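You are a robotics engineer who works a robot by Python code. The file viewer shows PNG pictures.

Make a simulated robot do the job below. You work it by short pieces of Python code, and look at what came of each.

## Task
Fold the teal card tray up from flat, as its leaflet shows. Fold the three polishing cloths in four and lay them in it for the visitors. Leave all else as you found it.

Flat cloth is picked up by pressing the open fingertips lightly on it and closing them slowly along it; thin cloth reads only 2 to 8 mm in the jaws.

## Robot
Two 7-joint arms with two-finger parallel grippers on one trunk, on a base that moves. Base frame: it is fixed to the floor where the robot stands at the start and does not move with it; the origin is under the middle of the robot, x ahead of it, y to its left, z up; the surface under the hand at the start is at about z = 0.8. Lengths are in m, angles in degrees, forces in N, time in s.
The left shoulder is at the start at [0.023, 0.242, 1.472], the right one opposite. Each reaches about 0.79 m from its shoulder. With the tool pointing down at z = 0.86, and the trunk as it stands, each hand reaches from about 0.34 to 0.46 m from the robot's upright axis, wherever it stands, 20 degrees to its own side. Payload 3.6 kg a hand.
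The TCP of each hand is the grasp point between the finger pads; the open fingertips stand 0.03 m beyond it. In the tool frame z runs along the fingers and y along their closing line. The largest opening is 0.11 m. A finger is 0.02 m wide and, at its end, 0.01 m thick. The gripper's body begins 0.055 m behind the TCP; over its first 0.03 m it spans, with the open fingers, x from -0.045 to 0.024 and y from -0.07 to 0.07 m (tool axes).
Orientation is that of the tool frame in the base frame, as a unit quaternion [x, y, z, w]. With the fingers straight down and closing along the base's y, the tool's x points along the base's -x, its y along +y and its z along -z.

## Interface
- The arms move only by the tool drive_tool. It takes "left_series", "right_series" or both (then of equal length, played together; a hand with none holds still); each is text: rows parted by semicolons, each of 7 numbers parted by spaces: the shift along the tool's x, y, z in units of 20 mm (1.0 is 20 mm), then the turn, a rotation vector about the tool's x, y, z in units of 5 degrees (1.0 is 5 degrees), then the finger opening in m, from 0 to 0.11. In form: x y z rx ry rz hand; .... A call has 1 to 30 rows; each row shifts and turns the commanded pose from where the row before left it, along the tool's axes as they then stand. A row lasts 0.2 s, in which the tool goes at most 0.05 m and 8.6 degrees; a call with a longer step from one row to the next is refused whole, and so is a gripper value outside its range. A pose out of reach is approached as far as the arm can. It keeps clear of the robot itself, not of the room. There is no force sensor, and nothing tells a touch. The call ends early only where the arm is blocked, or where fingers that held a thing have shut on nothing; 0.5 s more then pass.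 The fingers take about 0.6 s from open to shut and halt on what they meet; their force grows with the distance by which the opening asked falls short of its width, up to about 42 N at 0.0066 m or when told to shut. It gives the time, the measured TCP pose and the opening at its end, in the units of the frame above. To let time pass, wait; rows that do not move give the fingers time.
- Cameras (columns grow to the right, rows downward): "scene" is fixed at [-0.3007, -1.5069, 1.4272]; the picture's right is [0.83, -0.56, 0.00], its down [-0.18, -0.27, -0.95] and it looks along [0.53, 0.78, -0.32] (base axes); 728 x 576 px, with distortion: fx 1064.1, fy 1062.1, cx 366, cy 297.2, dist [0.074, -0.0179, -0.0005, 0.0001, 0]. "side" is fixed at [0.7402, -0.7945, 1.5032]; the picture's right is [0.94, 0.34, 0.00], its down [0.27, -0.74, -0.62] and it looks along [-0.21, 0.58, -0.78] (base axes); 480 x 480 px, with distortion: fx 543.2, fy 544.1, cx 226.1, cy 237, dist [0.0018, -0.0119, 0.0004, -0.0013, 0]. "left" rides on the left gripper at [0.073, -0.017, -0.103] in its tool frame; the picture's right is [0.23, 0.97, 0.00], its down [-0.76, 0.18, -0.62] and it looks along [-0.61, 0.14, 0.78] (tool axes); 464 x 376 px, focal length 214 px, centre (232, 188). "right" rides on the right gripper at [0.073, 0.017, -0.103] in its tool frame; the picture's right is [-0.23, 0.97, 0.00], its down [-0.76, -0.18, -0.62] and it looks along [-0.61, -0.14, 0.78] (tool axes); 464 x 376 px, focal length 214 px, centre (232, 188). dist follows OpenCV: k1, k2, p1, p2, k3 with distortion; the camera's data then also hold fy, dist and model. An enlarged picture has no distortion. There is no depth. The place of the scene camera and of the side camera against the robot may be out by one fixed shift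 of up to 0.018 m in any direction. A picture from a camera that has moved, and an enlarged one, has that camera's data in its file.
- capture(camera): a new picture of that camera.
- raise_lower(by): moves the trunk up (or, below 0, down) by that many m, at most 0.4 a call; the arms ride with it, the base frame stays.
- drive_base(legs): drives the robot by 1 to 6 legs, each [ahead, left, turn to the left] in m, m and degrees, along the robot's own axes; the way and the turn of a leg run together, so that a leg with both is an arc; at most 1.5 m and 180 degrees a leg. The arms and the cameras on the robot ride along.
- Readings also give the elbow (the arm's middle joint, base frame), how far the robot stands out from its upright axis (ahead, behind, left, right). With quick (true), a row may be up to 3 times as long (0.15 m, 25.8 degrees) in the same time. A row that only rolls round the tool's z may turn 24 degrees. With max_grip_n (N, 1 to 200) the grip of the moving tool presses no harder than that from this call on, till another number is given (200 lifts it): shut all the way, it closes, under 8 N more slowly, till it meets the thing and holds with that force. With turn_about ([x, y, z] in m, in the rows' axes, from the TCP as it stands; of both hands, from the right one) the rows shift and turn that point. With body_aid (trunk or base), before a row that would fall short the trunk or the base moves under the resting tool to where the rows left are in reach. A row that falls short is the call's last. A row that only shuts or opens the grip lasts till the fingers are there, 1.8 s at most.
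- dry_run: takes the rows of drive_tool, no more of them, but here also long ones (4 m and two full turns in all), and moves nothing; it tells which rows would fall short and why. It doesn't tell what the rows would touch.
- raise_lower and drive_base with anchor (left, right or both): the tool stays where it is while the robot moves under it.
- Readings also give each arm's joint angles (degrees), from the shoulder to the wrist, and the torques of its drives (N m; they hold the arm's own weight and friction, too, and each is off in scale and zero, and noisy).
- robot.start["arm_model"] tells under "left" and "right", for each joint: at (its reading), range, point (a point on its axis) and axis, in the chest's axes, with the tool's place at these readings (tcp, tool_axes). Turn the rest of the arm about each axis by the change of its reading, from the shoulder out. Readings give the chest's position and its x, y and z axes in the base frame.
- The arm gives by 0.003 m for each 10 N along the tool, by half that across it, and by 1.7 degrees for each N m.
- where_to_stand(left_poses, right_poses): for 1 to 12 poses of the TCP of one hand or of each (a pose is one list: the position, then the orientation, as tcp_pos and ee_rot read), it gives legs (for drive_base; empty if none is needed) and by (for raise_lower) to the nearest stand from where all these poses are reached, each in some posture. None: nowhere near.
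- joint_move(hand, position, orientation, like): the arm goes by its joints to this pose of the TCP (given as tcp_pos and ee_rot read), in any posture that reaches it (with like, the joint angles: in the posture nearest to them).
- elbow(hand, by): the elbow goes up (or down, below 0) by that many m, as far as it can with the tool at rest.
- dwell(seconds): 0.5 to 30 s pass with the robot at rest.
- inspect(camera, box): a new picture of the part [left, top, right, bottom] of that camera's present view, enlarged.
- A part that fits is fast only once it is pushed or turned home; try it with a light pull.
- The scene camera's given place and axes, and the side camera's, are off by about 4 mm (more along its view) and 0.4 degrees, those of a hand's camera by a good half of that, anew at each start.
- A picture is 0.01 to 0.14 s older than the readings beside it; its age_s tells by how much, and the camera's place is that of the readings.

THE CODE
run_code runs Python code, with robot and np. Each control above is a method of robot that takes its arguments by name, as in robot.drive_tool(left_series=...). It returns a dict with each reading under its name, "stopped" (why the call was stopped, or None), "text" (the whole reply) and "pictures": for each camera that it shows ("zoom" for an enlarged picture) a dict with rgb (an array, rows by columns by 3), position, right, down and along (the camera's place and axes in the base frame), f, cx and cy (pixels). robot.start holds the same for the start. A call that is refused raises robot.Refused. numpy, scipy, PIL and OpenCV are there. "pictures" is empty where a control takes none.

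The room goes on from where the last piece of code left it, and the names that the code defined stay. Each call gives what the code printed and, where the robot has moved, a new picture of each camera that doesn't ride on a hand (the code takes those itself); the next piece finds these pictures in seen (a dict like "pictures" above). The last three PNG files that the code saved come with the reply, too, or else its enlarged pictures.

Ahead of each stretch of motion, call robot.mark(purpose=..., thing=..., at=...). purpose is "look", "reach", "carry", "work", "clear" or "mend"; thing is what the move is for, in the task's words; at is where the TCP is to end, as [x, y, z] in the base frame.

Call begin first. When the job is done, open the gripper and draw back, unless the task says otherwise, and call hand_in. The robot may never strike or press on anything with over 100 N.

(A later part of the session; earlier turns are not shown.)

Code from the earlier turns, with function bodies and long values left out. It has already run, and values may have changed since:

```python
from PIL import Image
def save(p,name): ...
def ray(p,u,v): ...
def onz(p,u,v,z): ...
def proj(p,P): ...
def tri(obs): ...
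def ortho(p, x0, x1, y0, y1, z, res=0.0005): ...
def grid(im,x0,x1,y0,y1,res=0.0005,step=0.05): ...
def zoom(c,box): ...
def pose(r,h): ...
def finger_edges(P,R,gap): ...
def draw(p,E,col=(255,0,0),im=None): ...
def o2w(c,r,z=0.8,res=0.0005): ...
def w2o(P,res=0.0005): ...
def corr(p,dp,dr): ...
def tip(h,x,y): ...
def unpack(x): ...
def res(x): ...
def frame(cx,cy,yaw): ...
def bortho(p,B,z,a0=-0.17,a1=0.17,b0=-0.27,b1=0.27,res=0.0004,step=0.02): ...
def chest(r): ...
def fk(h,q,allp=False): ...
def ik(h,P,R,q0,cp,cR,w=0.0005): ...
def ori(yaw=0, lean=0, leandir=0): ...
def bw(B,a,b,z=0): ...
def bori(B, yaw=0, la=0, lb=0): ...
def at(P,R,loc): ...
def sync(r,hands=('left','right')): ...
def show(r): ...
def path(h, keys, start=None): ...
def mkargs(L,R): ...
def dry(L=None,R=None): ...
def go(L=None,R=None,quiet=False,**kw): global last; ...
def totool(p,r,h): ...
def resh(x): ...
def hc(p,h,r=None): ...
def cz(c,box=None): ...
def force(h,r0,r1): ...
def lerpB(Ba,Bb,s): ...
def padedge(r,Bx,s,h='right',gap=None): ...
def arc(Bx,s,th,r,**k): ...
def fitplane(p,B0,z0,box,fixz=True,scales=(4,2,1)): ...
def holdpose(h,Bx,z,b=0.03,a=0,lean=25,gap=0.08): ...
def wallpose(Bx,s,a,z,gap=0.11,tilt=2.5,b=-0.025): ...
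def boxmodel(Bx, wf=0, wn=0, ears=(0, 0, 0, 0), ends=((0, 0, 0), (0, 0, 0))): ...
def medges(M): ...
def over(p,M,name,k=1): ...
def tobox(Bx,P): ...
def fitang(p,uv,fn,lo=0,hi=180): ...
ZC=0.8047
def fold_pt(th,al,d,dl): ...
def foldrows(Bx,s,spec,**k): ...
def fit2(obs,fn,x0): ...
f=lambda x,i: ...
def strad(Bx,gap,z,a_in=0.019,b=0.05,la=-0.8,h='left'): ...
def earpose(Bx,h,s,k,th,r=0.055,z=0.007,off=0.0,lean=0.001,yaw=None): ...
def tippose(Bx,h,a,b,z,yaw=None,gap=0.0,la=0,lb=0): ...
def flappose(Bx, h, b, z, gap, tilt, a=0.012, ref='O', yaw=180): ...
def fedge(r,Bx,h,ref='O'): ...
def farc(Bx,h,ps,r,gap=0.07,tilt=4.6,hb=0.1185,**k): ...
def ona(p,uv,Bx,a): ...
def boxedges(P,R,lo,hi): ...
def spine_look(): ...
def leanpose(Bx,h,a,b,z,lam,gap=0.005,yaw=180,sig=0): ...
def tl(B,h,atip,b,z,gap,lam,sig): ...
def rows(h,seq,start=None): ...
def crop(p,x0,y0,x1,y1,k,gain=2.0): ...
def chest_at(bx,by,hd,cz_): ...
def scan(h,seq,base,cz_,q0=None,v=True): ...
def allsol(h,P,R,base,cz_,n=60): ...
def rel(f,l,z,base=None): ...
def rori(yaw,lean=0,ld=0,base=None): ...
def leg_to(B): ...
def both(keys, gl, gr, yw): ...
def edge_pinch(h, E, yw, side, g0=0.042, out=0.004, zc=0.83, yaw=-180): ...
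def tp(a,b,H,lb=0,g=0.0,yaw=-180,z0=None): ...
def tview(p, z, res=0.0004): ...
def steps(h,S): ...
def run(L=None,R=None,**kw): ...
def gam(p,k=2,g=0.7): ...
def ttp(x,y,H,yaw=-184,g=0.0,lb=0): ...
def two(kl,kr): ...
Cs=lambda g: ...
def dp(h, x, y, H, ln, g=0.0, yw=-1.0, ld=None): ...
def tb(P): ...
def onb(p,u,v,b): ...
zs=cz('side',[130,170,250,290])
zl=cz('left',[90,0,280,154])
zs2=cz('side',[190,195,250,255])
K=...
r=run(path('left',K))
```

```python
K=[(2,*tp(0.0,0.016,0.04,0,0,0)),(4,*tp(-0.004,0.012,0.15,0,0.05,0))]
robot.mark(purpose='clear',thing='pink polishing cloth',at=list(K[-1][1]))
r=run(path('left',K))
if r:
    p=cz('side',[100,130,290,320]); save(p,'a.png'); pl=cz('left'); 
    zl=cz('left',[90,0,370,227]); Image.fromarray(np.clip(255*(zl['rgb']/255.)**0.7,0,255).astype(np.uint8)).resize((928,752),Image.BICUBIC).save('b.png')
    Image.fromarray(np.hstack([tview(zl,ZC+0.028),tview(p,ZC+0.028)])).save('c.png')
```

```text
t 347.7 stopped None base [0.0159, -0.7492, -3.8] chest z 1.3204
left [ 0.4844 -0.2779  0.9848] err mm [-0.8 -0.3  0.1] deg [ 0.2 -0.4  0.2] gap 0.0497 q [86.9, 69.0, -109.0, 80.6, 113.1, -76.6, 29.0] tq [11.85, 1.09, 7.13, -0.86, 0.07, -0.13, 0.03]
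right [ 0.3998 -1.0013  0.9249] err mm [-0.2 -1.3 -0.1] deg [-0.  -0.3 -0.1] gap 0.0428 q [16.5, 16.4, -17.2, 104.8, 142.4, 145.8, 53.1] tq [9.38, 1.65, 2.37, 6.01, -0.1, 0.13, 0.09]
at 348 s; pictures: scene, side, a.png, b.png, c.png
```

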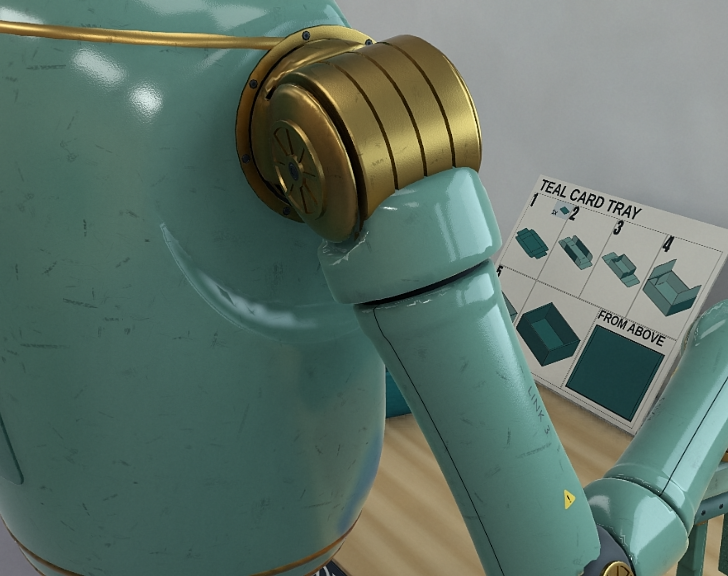

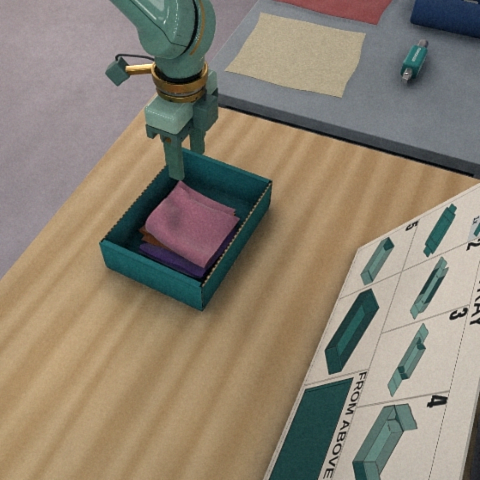

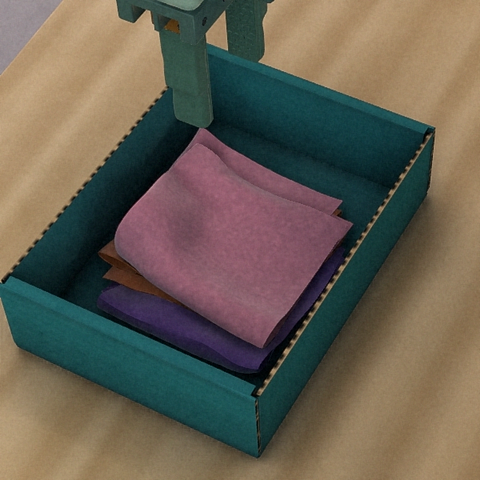

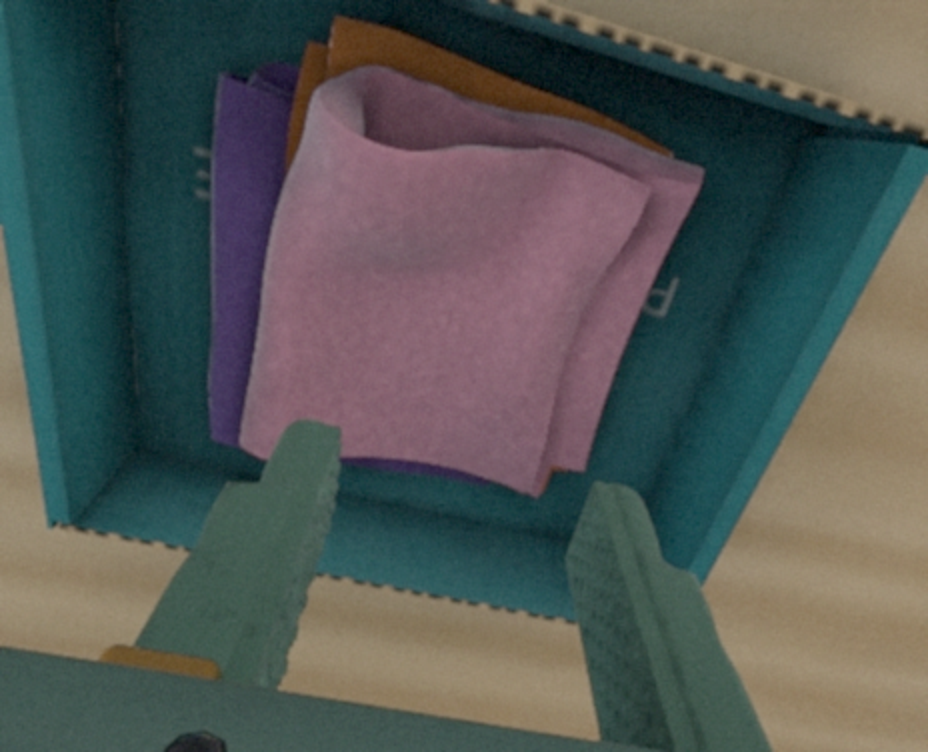

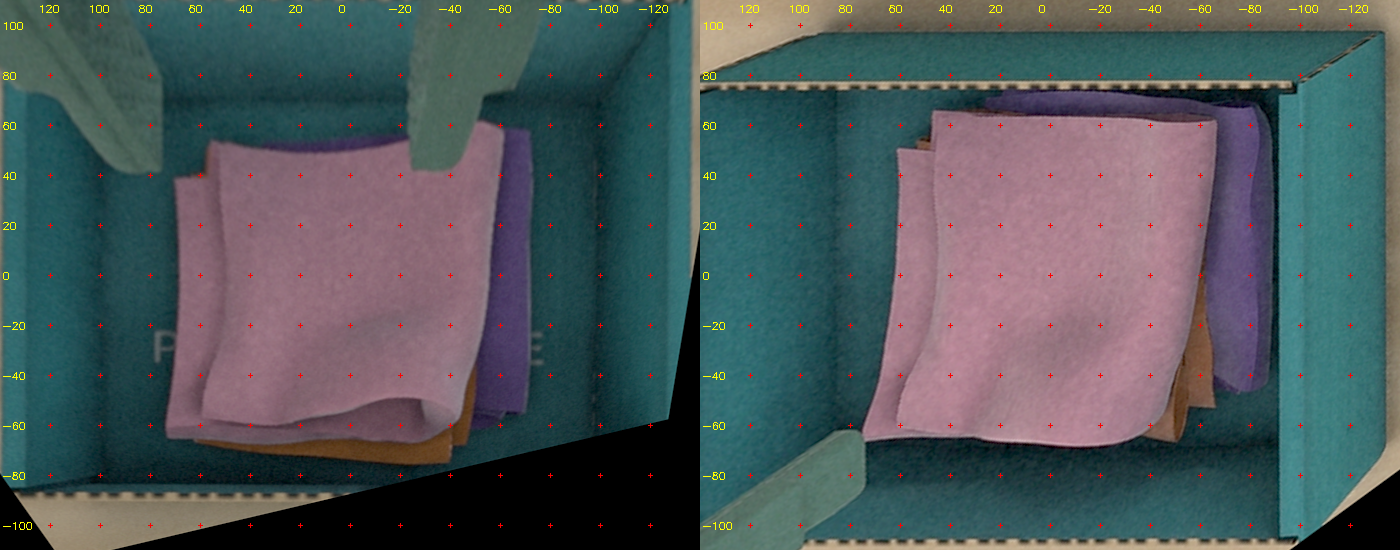

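```python
PL=np.array([0.36,-0.47,1.03])
robot.mark(purpose='clear',thing='teal card tray with the three polishing cloths',at=list(PL))
L=path('left',[(2,np.array([0.465,-0.31,1.01]),None,0.065),(6,PL,ori(-20),0.10)])
R_=path('right',[(8,np.array([0.385,-1.005,0.935]),None,0.10)])
r=run(L,R_)
if r:
    p=cz('side',[90,130,290,330]); save(p,'a.png')
    p1=cz('side',[90,215,220,320]); p2=cz('side',[165,135,285,235])
    f=lambda q:np.array(Image.fromarray(np.clip(255*(q['rgb']/255.)**0.7,0,255).astype(np.uint8)).resize((600,int(600*q['rgb'].shape[0]/q['rgb'].shape[1])),Image.BICUBIC))
    Image.fromarray(f(p1)).save('b.png'); Image.fromarray(f(p2)).save('c.png')
```

```text
t 349.9 stopped None base [0.0159, -0.7492, -3.8] chest z 1.3202
left [ 0.3597 -0.4691  1.0289] err mm [-0.3  0.9 -1.1] deg [-0.1 -0.3 -0. ] gap 0.1004 q [94.2, 70.5, -113.0, 129.8, 100.7, -86.6, 70.1] tq [8.86, 0.27, 6.94, 0.83, 0.13, 0.04, 0.05]
right [ 0.3851 -1.0059  0.9345] err mm [ 0.1 -0.9 -0.5] deg [-0.1 -0.2 -0.1] gap 0.0998 q [15.1, 19.3, -17.7, 109.3, 142.3, 149.5, 52.7] tq [9.4, 2.42, 2.82, 5.29, -0.1, 0.11, 0.07]
at 350 s; pictures: scene, side, a.png, b.png, c.png
```

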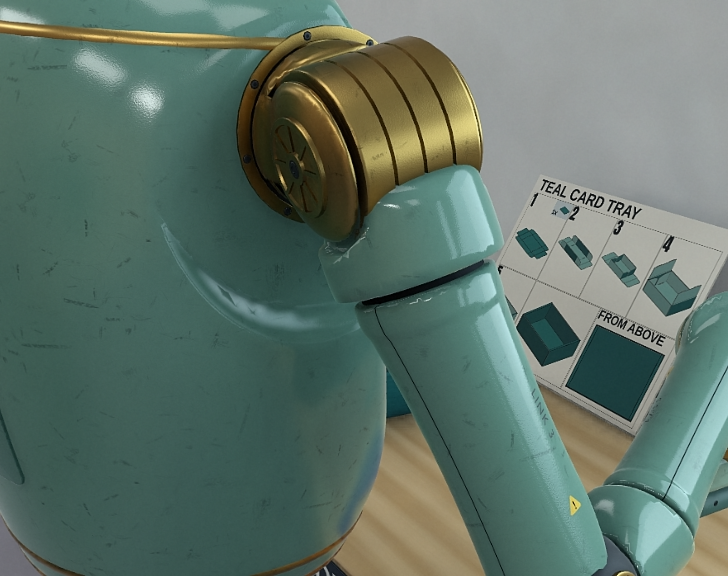

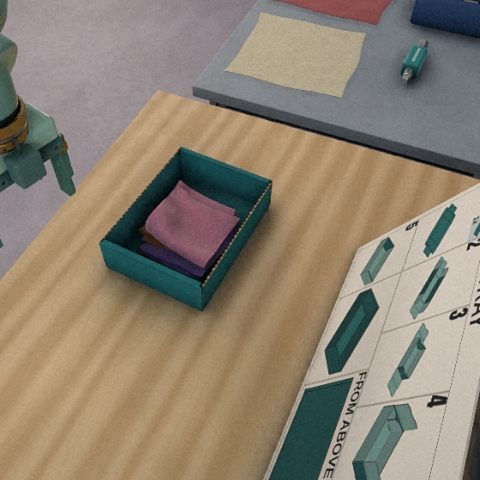

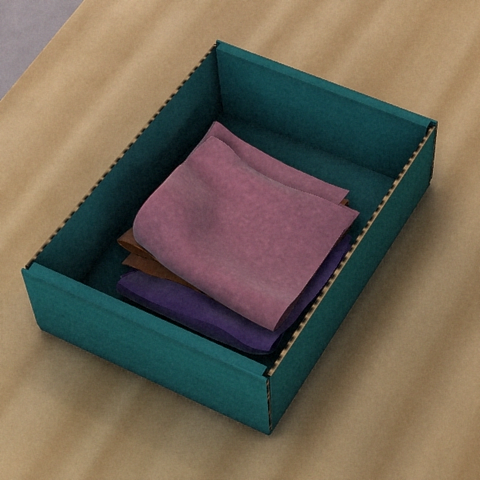

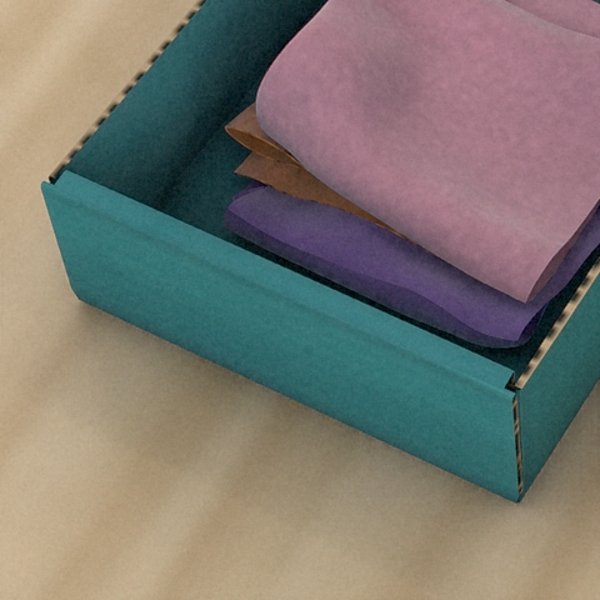

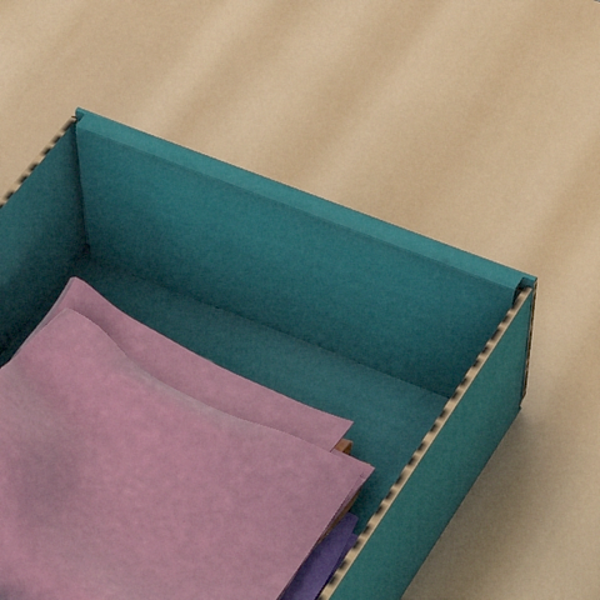

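```python
s0=robot.start['pictures']; print(list(s0))
a=robot.capture(camera='side')['pictures']['side']['rgb']; b=robot.capture(camera='scene')['pictures']['scene']['rgb']
Image.fromarray(np.hstack([s0['side']['rgb'],a])).save('a.png')
Image.fromarray(np.hstack([s0['scene']['rgb'],b])).save('b.png')
```

```text
['scene', 'right', 'left', 'side']
at 350 s; pictures: a.png, b.png
```

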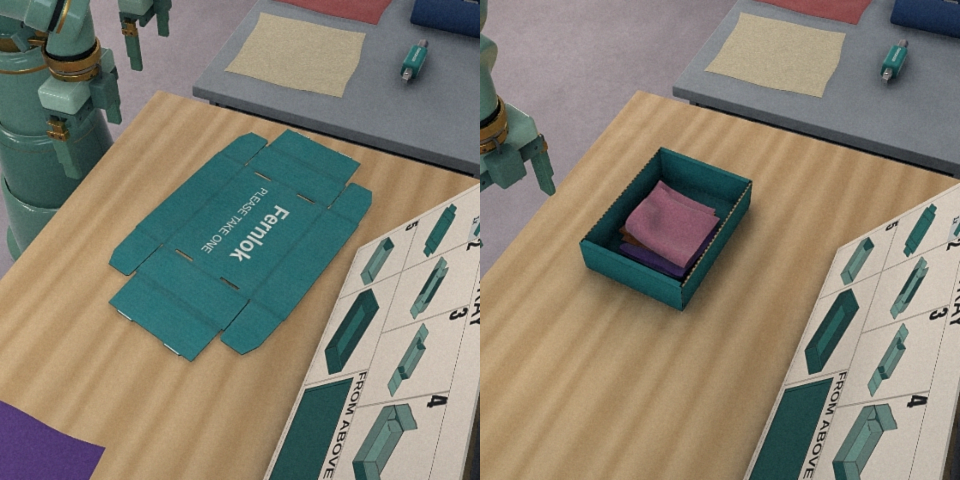

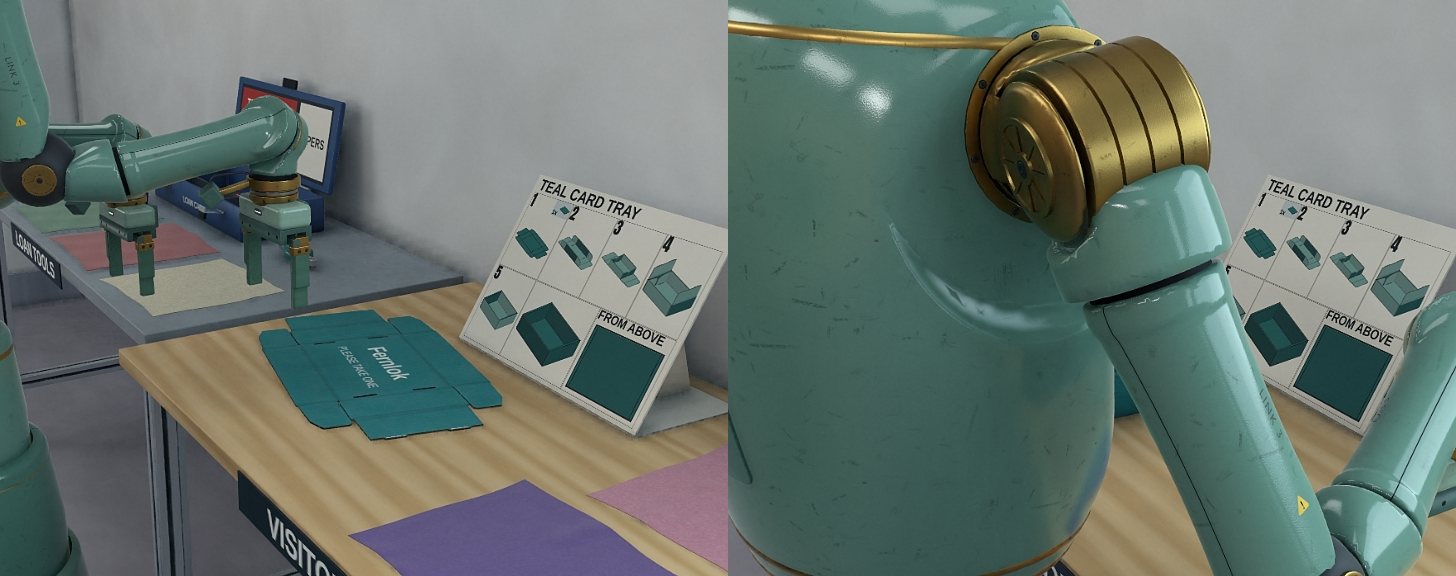

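Request:
hand_in()

```text
Handed in.
```

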